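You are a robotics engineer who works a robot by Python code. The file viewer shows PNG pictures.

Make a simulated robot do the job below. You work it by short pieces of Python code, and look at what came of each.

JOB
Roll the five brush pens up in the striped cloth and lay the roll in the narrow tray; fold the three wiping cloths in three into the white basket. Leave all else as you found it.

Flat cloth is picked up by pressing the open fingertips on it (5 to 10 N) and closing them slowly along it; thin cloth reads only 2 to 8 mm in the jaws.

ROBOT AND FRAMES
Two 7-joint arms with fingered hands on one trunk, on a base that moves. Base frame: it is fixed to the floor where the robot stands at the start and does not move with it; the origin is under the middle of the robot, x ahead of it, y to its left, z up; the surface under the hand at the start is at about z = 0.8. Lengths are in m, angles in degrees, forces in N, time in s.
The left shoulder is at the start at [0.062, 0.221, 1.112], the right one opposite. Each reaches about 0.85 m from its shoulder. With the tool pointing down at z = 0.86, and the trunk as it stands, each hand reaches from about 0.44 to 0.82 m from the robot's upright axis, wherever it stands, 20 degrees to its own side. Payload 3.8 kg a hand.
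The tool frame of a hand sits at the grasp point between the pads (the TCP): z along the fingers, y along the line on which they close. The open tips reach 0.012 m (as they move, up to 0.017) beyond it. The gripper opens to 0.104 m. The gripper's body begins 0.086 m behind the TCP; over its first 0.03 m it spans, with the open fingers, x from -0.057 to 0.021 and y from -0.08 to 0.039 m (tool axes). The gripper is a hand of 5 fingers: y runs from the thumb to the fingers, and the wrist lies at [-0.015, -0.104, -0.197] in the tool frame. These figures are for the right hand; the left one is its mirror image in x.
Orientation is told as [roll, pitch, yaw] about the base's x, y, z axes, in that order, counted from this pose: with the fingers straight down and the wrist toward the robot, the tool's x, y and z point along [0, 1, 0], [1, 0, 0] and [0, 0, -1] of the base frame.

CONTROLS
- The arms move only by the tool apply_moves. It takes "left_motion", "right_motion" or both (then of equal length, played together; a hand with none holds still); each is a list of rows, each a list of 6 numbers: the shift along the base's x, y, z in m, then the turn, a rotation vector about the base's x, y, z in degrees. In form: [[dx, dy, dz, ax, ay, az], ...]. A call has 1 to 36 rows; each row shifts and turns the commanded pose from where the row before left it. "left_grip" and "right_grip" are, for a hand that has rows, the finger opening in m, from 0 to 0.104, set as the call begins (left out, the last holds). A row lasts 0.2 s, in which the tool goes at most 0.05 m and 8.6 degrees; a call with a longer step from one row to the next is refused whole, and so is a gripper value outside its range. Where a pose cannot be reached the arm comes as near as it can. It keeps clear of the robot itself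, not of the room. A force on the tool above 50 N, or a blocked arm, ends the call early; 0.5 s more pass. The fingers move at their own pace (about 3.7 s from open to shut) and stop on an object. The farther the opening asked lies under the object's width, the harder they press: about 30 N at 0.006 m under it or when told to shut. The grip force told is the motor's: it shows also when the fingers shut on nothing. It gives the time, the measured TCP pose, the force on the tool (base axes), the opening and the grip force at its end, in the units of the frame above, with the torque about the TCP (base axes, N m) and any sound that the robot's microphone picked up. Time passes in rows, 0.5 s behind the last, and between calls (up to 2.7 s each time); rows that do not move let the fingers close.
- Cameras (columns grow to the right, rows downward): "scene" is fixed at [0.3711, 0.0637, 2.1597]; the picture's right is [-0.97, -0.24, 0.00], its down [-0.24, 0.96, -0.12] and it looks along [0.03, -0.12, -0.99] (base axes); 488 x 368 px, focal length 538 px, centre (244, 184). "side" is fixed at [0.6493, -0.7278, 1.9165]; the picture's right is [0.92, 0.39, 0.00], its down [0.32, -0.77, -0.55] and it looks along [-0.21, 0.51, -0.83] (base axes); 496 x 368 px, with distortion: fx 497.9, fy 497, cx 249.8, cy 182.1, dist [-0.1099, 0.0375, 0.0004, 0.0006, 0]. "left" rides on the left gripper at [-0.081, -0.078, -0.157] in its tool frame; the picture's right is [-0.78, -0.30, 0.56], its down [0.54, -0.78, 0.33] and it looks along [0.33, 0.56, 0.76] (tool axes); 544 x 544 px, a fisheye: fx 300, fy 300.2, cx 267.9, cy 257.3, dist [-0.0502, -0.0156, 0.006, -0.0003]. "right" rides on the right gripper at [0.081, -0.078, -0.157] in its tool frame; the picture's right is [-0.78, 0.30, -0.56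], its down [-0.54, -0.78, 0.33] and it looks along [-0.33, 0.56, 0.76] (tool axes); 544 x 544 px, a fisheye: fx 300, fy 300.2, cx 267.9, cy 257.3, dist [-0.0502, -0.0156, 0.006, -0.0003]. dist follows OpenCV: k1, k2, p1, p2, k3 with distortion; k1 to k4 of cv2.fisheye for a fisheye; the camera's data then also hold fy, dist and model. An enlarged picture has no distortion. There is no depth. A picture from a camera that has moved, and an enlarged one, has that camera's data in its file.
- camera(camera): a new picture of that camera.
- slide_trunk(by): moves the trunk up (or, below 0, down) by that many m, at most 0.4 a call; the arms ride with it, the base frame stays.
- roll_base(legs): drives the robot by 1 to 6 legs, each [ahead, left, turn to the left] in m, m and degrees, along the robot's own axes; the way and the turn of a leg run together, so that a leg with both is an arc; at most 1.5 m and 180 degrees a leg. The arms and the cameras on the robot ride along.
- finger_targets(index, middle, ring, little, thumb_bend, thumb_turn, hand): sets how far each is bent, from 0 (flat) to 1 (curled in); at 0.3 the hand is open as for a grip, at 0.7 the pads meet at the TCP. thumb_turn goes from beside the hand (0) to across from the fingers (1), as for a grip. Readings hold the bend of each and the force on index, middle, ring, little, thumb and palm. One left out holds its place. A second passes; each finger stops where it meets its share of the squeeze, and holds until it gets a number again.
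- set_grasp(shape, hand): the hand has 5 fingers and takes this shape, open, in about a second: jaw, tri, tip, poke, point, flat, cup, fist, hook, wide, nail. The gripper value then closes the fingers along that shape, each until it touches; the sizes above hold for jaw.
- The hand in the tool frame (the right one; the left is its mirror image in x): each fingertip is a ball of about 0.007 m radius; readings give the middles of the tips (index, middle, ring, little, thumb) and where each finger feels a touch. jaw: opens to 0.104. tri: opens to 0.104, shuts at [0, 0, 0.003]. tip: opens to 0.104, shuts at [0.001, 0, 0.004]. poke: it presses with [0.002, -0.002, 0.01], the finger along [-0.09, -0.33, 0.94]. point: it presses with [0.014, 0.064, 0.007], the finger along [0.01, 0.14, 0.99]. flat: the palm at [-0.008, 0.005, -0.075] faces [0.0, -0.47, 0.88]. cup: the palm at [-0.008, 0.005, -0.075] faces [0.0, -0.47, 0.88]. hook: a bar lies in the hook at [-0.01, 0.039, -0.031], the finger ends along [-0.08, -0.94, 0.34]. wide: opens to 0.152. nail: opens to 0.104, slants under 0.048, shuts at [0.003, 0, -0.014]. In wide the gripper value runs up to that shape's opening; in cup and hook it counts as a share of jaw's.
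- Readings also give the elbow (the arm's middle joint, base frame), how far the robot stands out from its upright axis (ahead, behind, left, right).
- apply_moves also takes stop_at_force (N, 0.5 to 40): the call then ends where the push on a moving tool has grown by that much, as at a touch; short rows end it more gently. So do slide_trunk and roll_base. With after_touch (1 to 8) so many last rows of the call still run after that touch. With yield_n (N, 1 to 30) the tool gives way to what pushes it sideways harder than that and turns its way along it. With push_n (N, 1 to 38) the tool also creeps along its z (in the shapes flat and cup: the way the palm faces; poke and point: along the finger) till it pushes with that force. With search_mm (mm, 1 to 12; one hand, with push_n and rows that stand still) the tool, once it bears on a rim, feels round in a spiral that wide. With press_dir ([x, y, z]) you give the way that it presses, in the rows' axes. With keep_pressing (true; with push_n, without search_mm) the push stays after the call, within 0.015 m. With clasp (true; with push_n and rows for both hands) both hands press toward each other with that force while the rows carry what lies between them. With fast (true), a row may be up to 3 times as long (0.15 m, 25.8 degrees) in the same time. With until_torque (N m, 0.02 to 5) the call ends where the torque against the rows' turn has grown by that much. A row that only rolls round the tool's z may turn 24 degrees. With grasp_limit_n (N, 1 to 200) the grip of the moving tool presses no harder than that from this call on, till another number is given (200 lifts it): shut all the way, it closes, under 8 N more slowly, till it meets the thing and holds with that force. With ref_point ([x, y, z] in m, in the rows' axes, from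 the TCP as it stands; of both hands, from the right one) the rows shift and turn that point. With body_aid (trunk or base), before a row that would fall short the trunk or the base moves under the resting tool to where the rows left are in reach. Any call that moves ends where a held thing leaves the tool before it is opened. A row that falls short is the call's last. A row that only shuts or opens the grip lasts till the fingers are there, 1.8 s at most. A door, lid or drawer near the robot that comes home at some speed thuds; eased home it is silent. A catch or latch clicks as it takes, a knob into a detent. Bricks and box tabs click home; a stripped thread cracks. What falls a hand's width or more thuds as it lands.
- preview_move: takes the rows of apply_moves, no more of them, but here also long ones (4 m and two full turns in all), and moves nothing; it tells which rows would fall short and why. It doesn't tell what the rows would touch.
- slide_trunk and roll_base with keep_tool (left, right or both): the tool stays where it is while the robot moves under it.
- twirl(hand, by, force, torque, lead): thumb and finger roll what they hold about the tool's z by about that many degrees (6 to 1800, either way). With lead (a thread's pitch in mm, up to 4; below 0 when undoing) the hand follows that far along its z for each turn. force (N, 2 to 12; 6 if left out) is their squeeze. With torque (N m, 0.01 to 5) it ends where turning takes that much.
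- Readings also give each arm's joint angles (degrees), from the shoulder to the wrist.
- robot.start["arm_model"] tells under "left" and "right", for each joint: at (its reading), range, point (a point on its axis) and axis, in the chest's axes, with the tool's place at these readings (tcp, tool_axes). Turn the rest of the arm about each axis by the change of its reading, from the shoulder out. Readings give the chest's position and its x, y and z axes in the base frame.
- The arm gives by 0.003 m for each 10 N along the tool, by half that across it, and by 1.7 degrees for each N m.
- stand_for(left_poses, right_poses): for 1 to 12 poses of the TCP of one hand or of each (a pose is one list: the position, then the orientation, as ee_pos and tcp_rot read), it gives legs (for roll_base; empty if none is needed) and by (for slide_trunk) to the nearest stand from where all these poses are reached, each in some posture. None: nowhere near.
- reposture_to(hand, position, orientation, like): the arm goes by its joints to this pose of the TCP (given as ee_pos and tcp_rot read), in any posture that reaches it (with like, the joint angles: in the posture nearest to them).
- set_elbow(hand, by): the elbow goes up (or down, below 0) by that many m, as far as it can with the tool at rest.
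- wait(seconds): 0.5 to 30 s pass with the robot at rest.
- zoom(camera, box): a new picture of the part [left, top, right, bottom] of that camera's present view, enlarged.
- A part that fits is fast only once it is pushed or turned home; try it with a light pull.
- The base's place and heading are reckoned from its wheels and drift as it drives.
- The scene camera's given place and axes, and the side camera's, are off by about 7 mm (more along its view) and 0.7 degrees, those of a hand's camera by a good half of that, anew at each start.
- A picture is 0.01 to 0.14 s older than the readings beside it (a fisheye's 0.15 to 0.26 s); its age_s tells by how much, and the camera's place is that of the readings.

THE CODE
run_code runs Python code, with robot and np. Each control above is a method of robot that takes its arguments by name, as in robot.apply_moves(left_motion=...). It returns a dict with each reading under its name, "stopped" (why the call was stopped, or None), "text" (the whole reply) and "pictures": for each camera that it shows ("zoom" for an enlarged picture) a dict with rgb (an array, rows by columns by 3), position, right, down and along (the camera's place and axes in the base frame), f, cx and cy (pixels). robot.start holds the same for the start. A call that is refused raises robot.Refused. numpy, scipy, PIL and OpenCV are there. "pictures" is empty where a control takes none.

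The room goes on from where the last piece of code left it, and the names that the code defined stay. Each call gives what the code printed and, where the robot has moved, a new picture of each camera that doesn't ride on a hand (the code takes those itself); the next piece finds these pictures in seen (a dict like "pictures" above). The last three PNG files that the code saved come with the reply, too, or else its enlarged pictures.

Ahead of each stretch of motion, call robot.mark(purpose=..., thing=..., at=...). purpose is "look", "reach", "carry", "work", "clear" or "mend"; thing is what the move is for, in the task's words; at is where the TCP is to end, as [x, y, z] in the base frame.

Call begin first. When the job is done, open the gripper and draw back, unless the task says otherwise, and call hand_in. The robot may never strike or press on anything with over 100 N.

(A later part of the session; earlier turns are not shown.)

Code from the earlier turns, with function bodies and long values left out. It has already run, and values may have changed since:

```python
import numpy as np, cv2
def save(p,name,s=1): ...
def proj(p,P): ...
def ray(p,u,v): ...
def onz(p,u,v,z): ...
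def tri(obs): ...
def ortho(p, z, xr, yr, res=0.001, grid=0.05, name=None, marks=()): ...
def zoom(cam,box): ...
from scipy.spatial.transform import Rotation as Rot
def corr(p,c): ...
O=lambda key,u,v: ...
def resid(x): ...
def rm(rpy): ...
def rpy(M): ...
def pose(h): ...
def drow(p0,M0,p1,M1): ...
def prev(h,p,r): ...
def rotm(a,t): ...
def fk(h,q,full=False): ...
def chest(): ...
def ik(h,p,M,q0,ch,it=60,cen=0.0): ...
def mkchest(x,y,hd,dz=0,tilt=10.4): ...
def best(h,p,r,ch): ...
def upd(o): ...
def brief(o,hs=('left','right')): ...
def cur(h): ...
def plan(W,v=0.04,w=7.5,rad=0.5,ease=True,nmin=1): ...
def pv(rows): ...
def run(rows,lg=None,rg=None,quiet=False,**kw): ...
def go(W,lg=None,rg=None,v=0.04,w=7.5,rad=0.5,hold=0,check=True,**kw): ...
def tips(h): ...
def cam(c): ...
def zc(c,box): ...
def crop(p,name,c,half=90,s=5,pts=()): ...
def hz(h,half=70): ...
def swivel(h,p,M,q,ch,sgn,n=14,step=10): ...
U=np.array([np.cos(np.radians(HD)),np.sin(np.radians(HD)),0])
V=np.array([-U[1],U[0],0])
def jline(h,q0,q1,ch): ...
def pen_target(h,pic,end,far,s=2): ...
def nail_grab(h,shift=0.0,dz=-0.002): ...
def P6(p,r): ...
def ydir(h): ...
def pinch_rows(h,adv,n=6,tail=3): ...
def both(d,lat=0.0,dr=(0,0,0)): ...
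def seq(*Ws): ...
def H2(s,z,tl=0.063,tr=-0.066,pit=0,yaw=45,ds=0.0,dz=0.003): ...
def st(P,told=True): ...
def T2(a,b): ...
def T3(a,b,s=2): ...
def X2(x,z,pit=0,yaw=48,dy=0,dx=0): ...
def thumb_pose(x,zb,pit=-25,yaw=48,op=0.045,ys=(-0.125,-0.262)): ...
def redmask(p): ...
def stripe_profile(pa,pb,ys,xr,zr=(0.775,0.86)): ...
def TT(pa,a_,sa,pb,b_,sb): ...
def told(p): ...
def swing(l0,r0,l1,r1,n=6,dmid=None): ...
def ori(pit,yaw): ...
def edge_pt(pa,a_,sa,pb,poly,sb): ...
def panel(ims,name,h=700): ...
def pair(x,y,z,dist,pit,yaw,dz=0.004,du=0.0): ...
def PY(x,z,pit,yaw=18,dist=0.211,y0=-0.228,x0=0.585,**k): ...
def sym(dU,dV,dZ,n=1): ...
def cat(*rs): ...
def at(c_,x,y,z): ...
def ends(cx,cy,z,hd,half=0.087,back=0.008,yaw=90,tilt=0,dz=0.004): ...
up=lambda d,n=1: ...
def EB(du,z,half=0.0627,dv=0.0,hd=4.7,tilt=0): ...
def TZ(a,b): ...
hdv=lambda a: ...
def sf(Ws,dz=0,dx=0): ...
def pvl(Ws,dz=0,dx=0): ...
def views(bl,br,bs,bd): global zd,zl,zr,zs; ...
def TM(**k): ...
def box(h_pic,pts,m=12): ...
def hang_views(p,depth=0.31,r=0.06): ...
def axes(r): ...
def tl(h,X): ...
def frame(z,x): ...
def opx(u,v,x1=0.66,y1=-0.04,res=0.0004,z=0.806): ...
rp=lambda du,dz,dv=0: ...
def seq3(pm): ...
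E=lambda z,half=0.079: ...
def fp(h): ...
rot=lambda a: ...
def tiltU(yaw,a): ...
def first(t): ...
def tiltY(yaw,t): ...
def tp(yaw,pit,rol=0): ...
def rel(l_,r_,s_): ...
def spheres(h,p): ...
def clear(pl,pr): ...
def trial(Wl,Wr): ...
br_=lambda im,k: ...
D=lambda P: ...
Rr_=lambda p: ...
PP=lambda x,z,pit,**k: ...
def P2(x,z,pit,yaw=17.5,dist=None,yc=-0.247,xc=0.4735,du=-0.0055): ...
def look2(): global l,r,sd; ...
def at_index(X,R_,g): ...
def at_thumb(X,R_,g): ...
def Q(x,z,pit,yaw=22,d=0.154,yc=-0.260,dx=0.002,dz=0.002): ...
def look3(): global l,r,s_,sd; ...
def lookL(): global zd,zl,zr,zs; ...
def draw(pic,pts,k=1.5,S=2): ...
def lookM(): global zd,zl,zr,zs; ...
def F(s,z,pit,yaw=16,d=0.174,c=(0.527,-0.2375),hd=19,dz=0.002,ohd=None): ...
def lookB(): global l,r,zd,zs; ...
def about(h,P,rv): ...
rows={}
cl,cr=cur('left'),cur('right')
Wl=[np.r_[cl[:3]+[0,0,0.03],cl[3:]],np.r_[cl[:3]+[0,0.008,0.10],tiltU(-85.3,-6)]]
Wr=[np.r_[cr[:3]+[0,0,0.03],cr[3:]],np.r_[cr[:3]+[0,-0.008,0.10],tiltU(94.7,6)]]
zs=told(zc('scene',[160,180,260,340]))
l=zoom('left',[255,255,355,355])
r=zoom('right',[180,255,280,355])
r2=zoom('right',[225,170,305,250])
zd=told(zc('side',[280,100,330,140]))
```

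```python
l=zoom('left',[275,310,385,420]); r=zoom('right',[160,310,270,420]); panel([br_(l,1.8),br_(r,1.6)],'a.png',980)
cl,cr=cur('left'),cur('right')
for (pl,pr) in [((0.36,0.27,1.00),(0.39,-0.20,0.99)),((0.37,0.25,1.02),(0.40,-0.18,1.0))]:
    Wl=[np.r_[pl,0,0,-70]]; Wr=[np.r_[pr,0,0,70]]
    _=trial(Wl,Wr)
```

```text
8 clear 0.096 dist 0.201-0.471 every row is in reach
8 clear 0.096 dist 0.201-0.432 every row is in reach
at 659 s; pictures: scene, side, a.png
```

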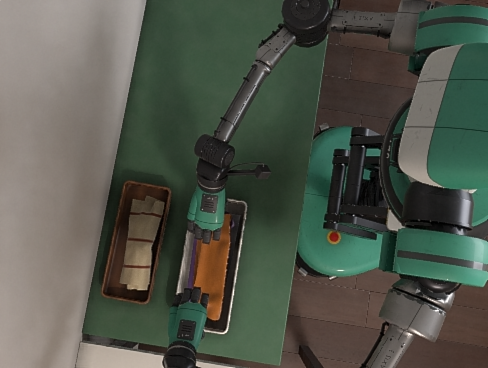

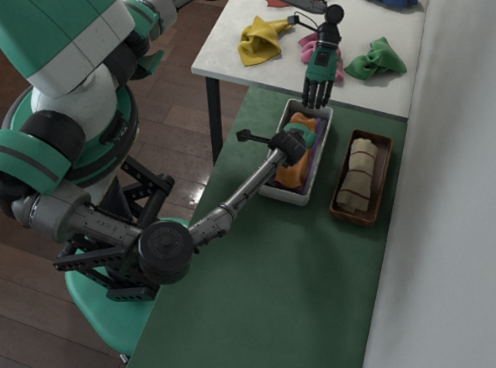

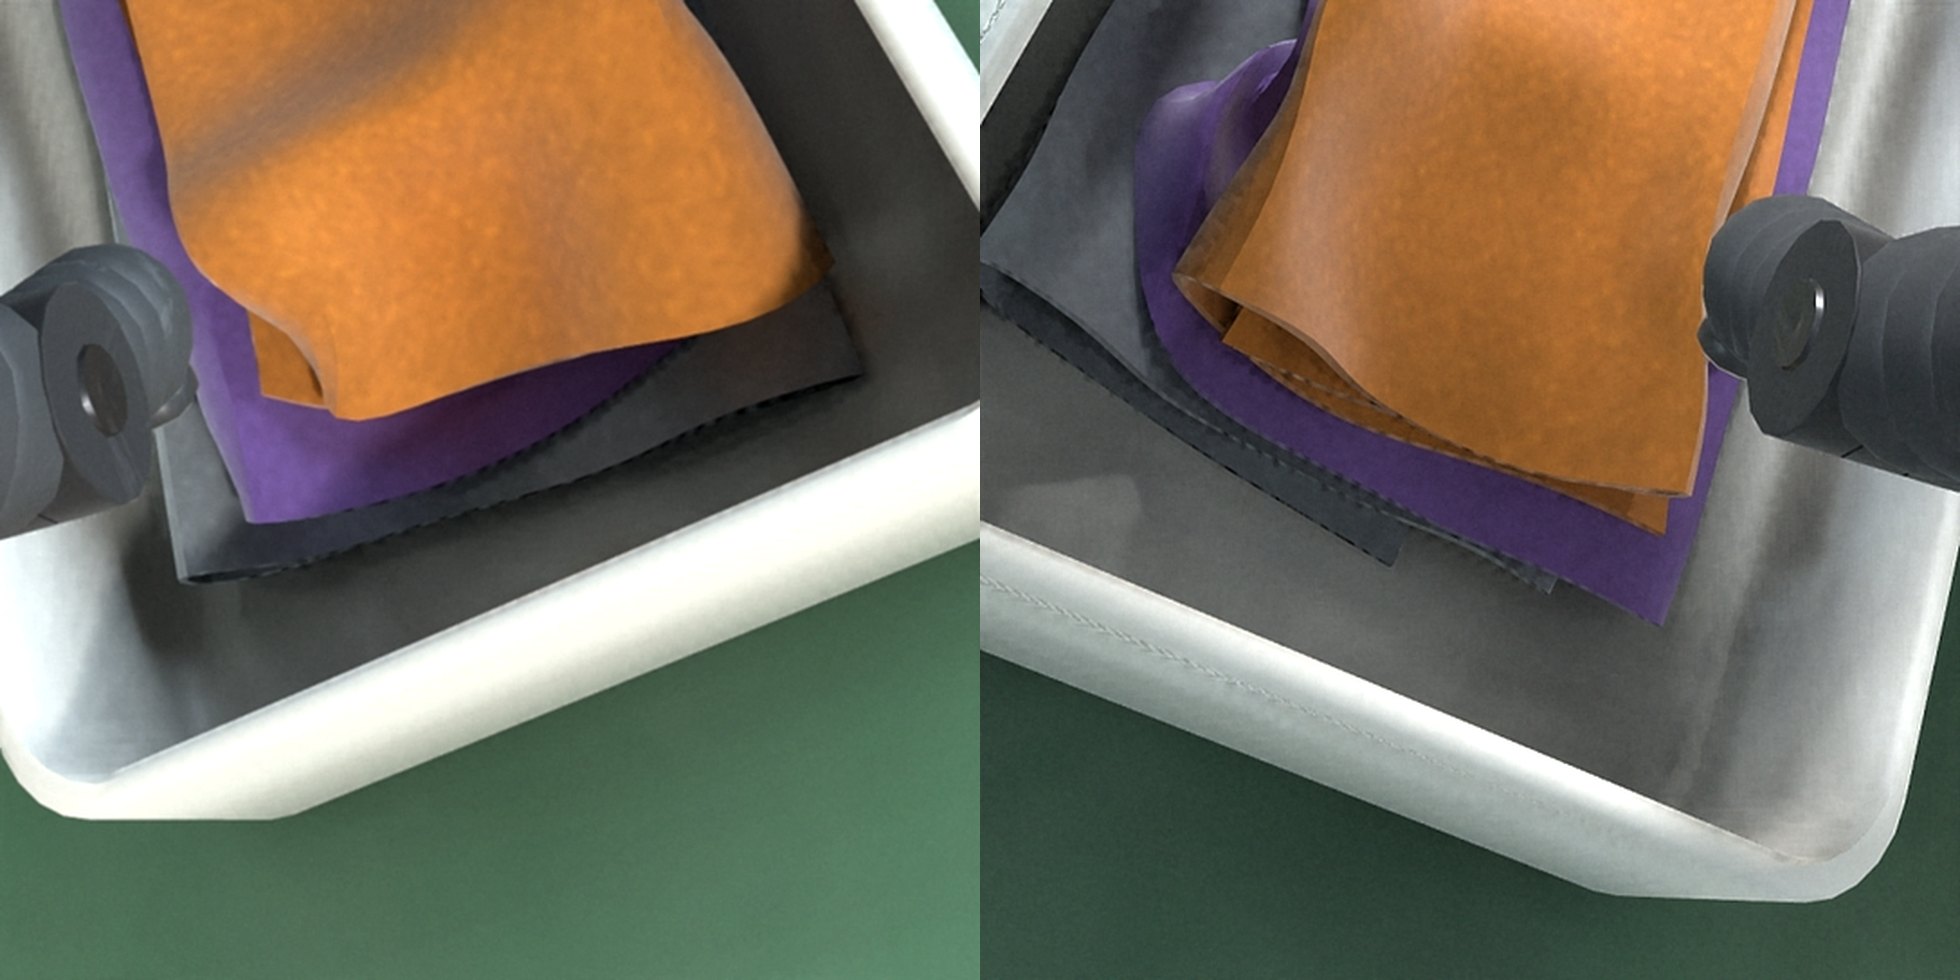

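```python
Wl=[np.r_[0.355,0.29,1.00,0,0,-70]]; Wr=[np.r_[0.39,-0.19,0.99,0,0,70]]
robot.mark(purpose='clear',thing='white basket',at=[0.39,-0.19,0.99])
o=go({'left':Wl,'right':Wr},lg=0.09,rg=0.09,v=0.035,w=6,hold=2)
zs=told(zc('scene',[85,170,260,345])); zd=told(zc('side',[245,85,405,235])); panel([br_(zs,1.3),br_(zd,1.4)],'a.png',736)
ortho(told(zc('scene',[85,170,260,345])),0.825,(0.35,0.72),(-0.10,0.30),res=0.0004,grid=0.02,name='b.png')
st=robot.start['pictures']
panel([st['scene']['rgb'],cam('scene')['rgb'],st['side']['rgb'],cam('side')['rgb']],'c.png',368)
```

```text
preview 10 rows: every row is in reach
t 661.0 stopped: None
  left p [0.3547, 0.2896, 0.999] r [0.3, -0.1, -70.0] F [0.6, 0.1, -1.1] gap 0.0885 gf 0.1 ff [0.0, 0.1, 0.0, 0.0, 0.0, 0.0] q [103.4, 96.0, -92.5, 88.6, 125.8, -88.6, -81.4]
  right p [0.3903, -0.1893, 0.9895] r [-0.1, 0.1, 69.6] F [-0.2, -0.5, -0.3] gap 0.0901 gf 0.0 ff [0.1, 0.0, 0.0, 0.0, 0.0, 0.1] q [100.1, 48.0, -91.0, 129.0, 81.0, -54.6, 19.9]
  | left joints allow a turn about the tool's z of: [50.0, -170.0] / right joints allow a turn about the tool's z of: [180.0, -190.0]
at 661 s; pictures: scene, side, a.png, b.png, c.png
```

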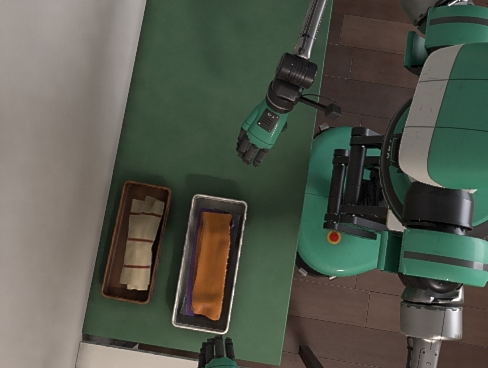

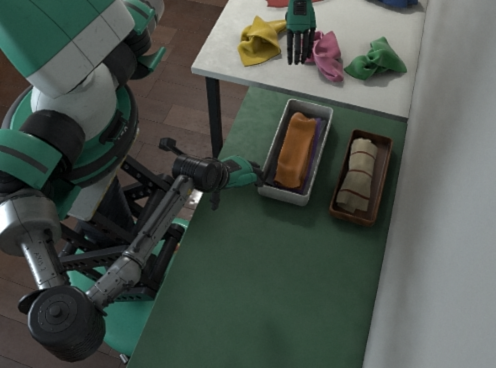

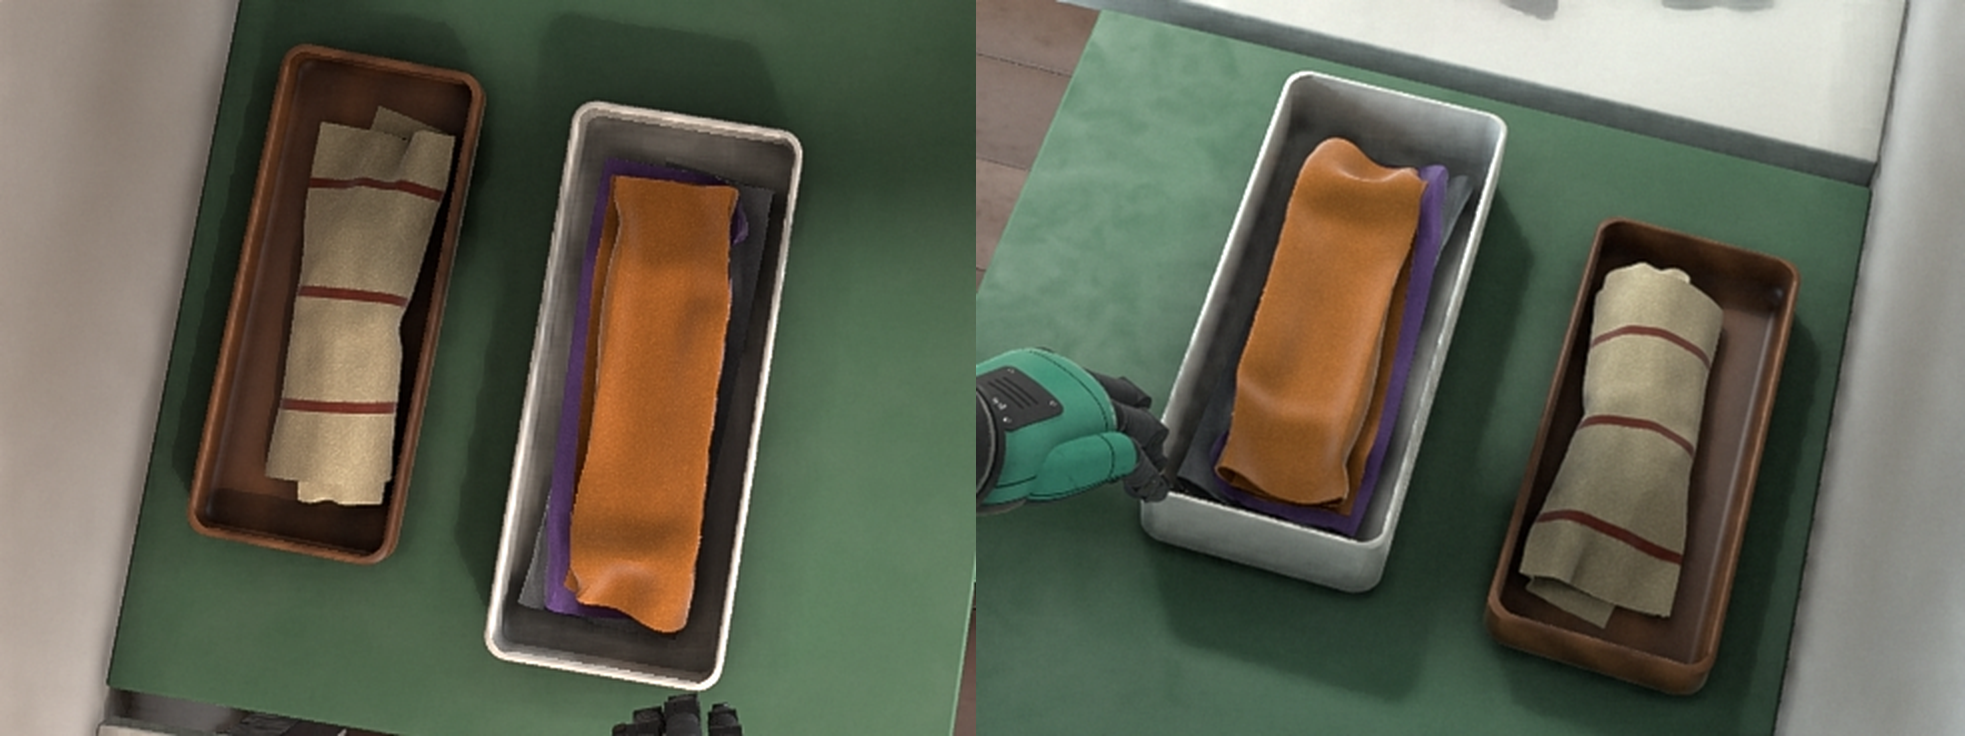

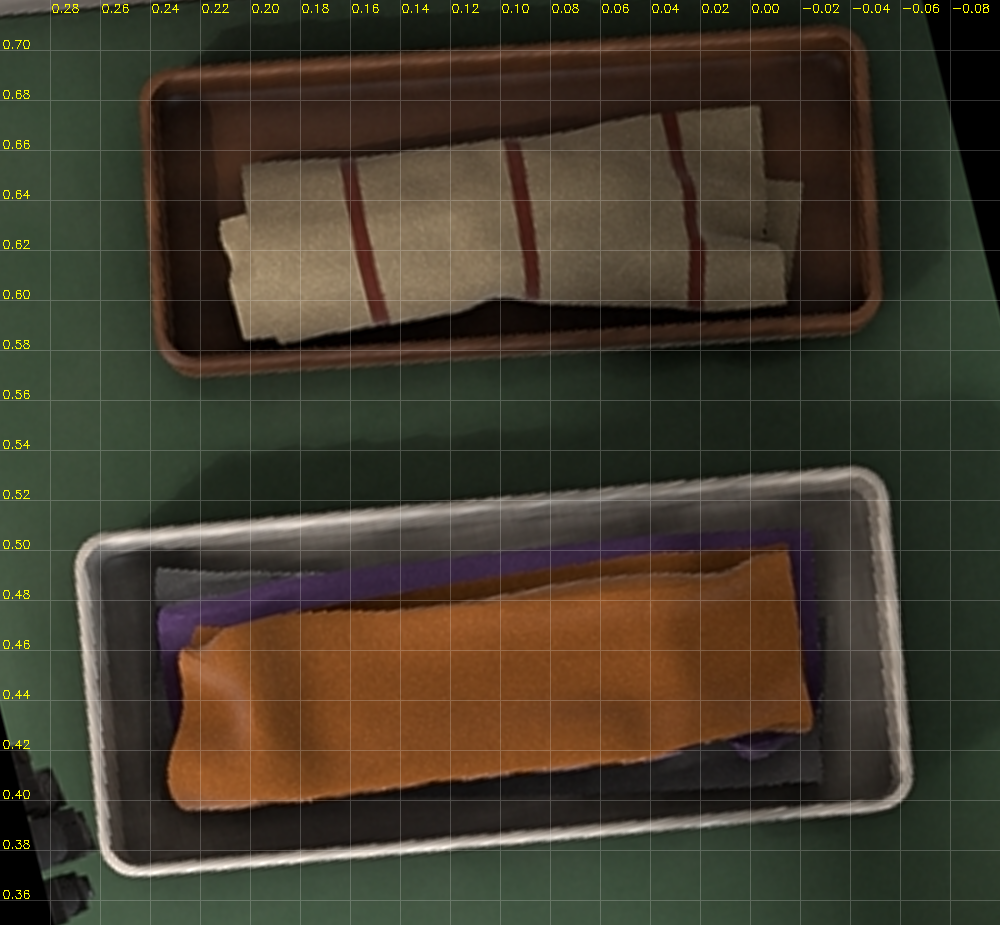

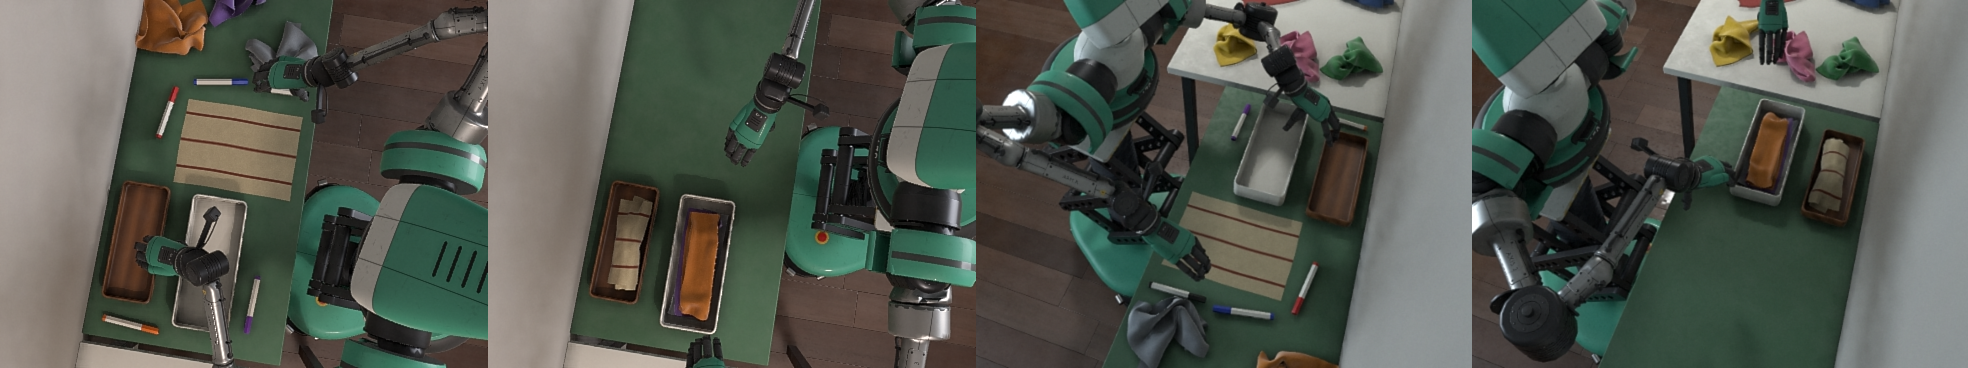

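Request:
hand_in()

```text
Handed in.
```

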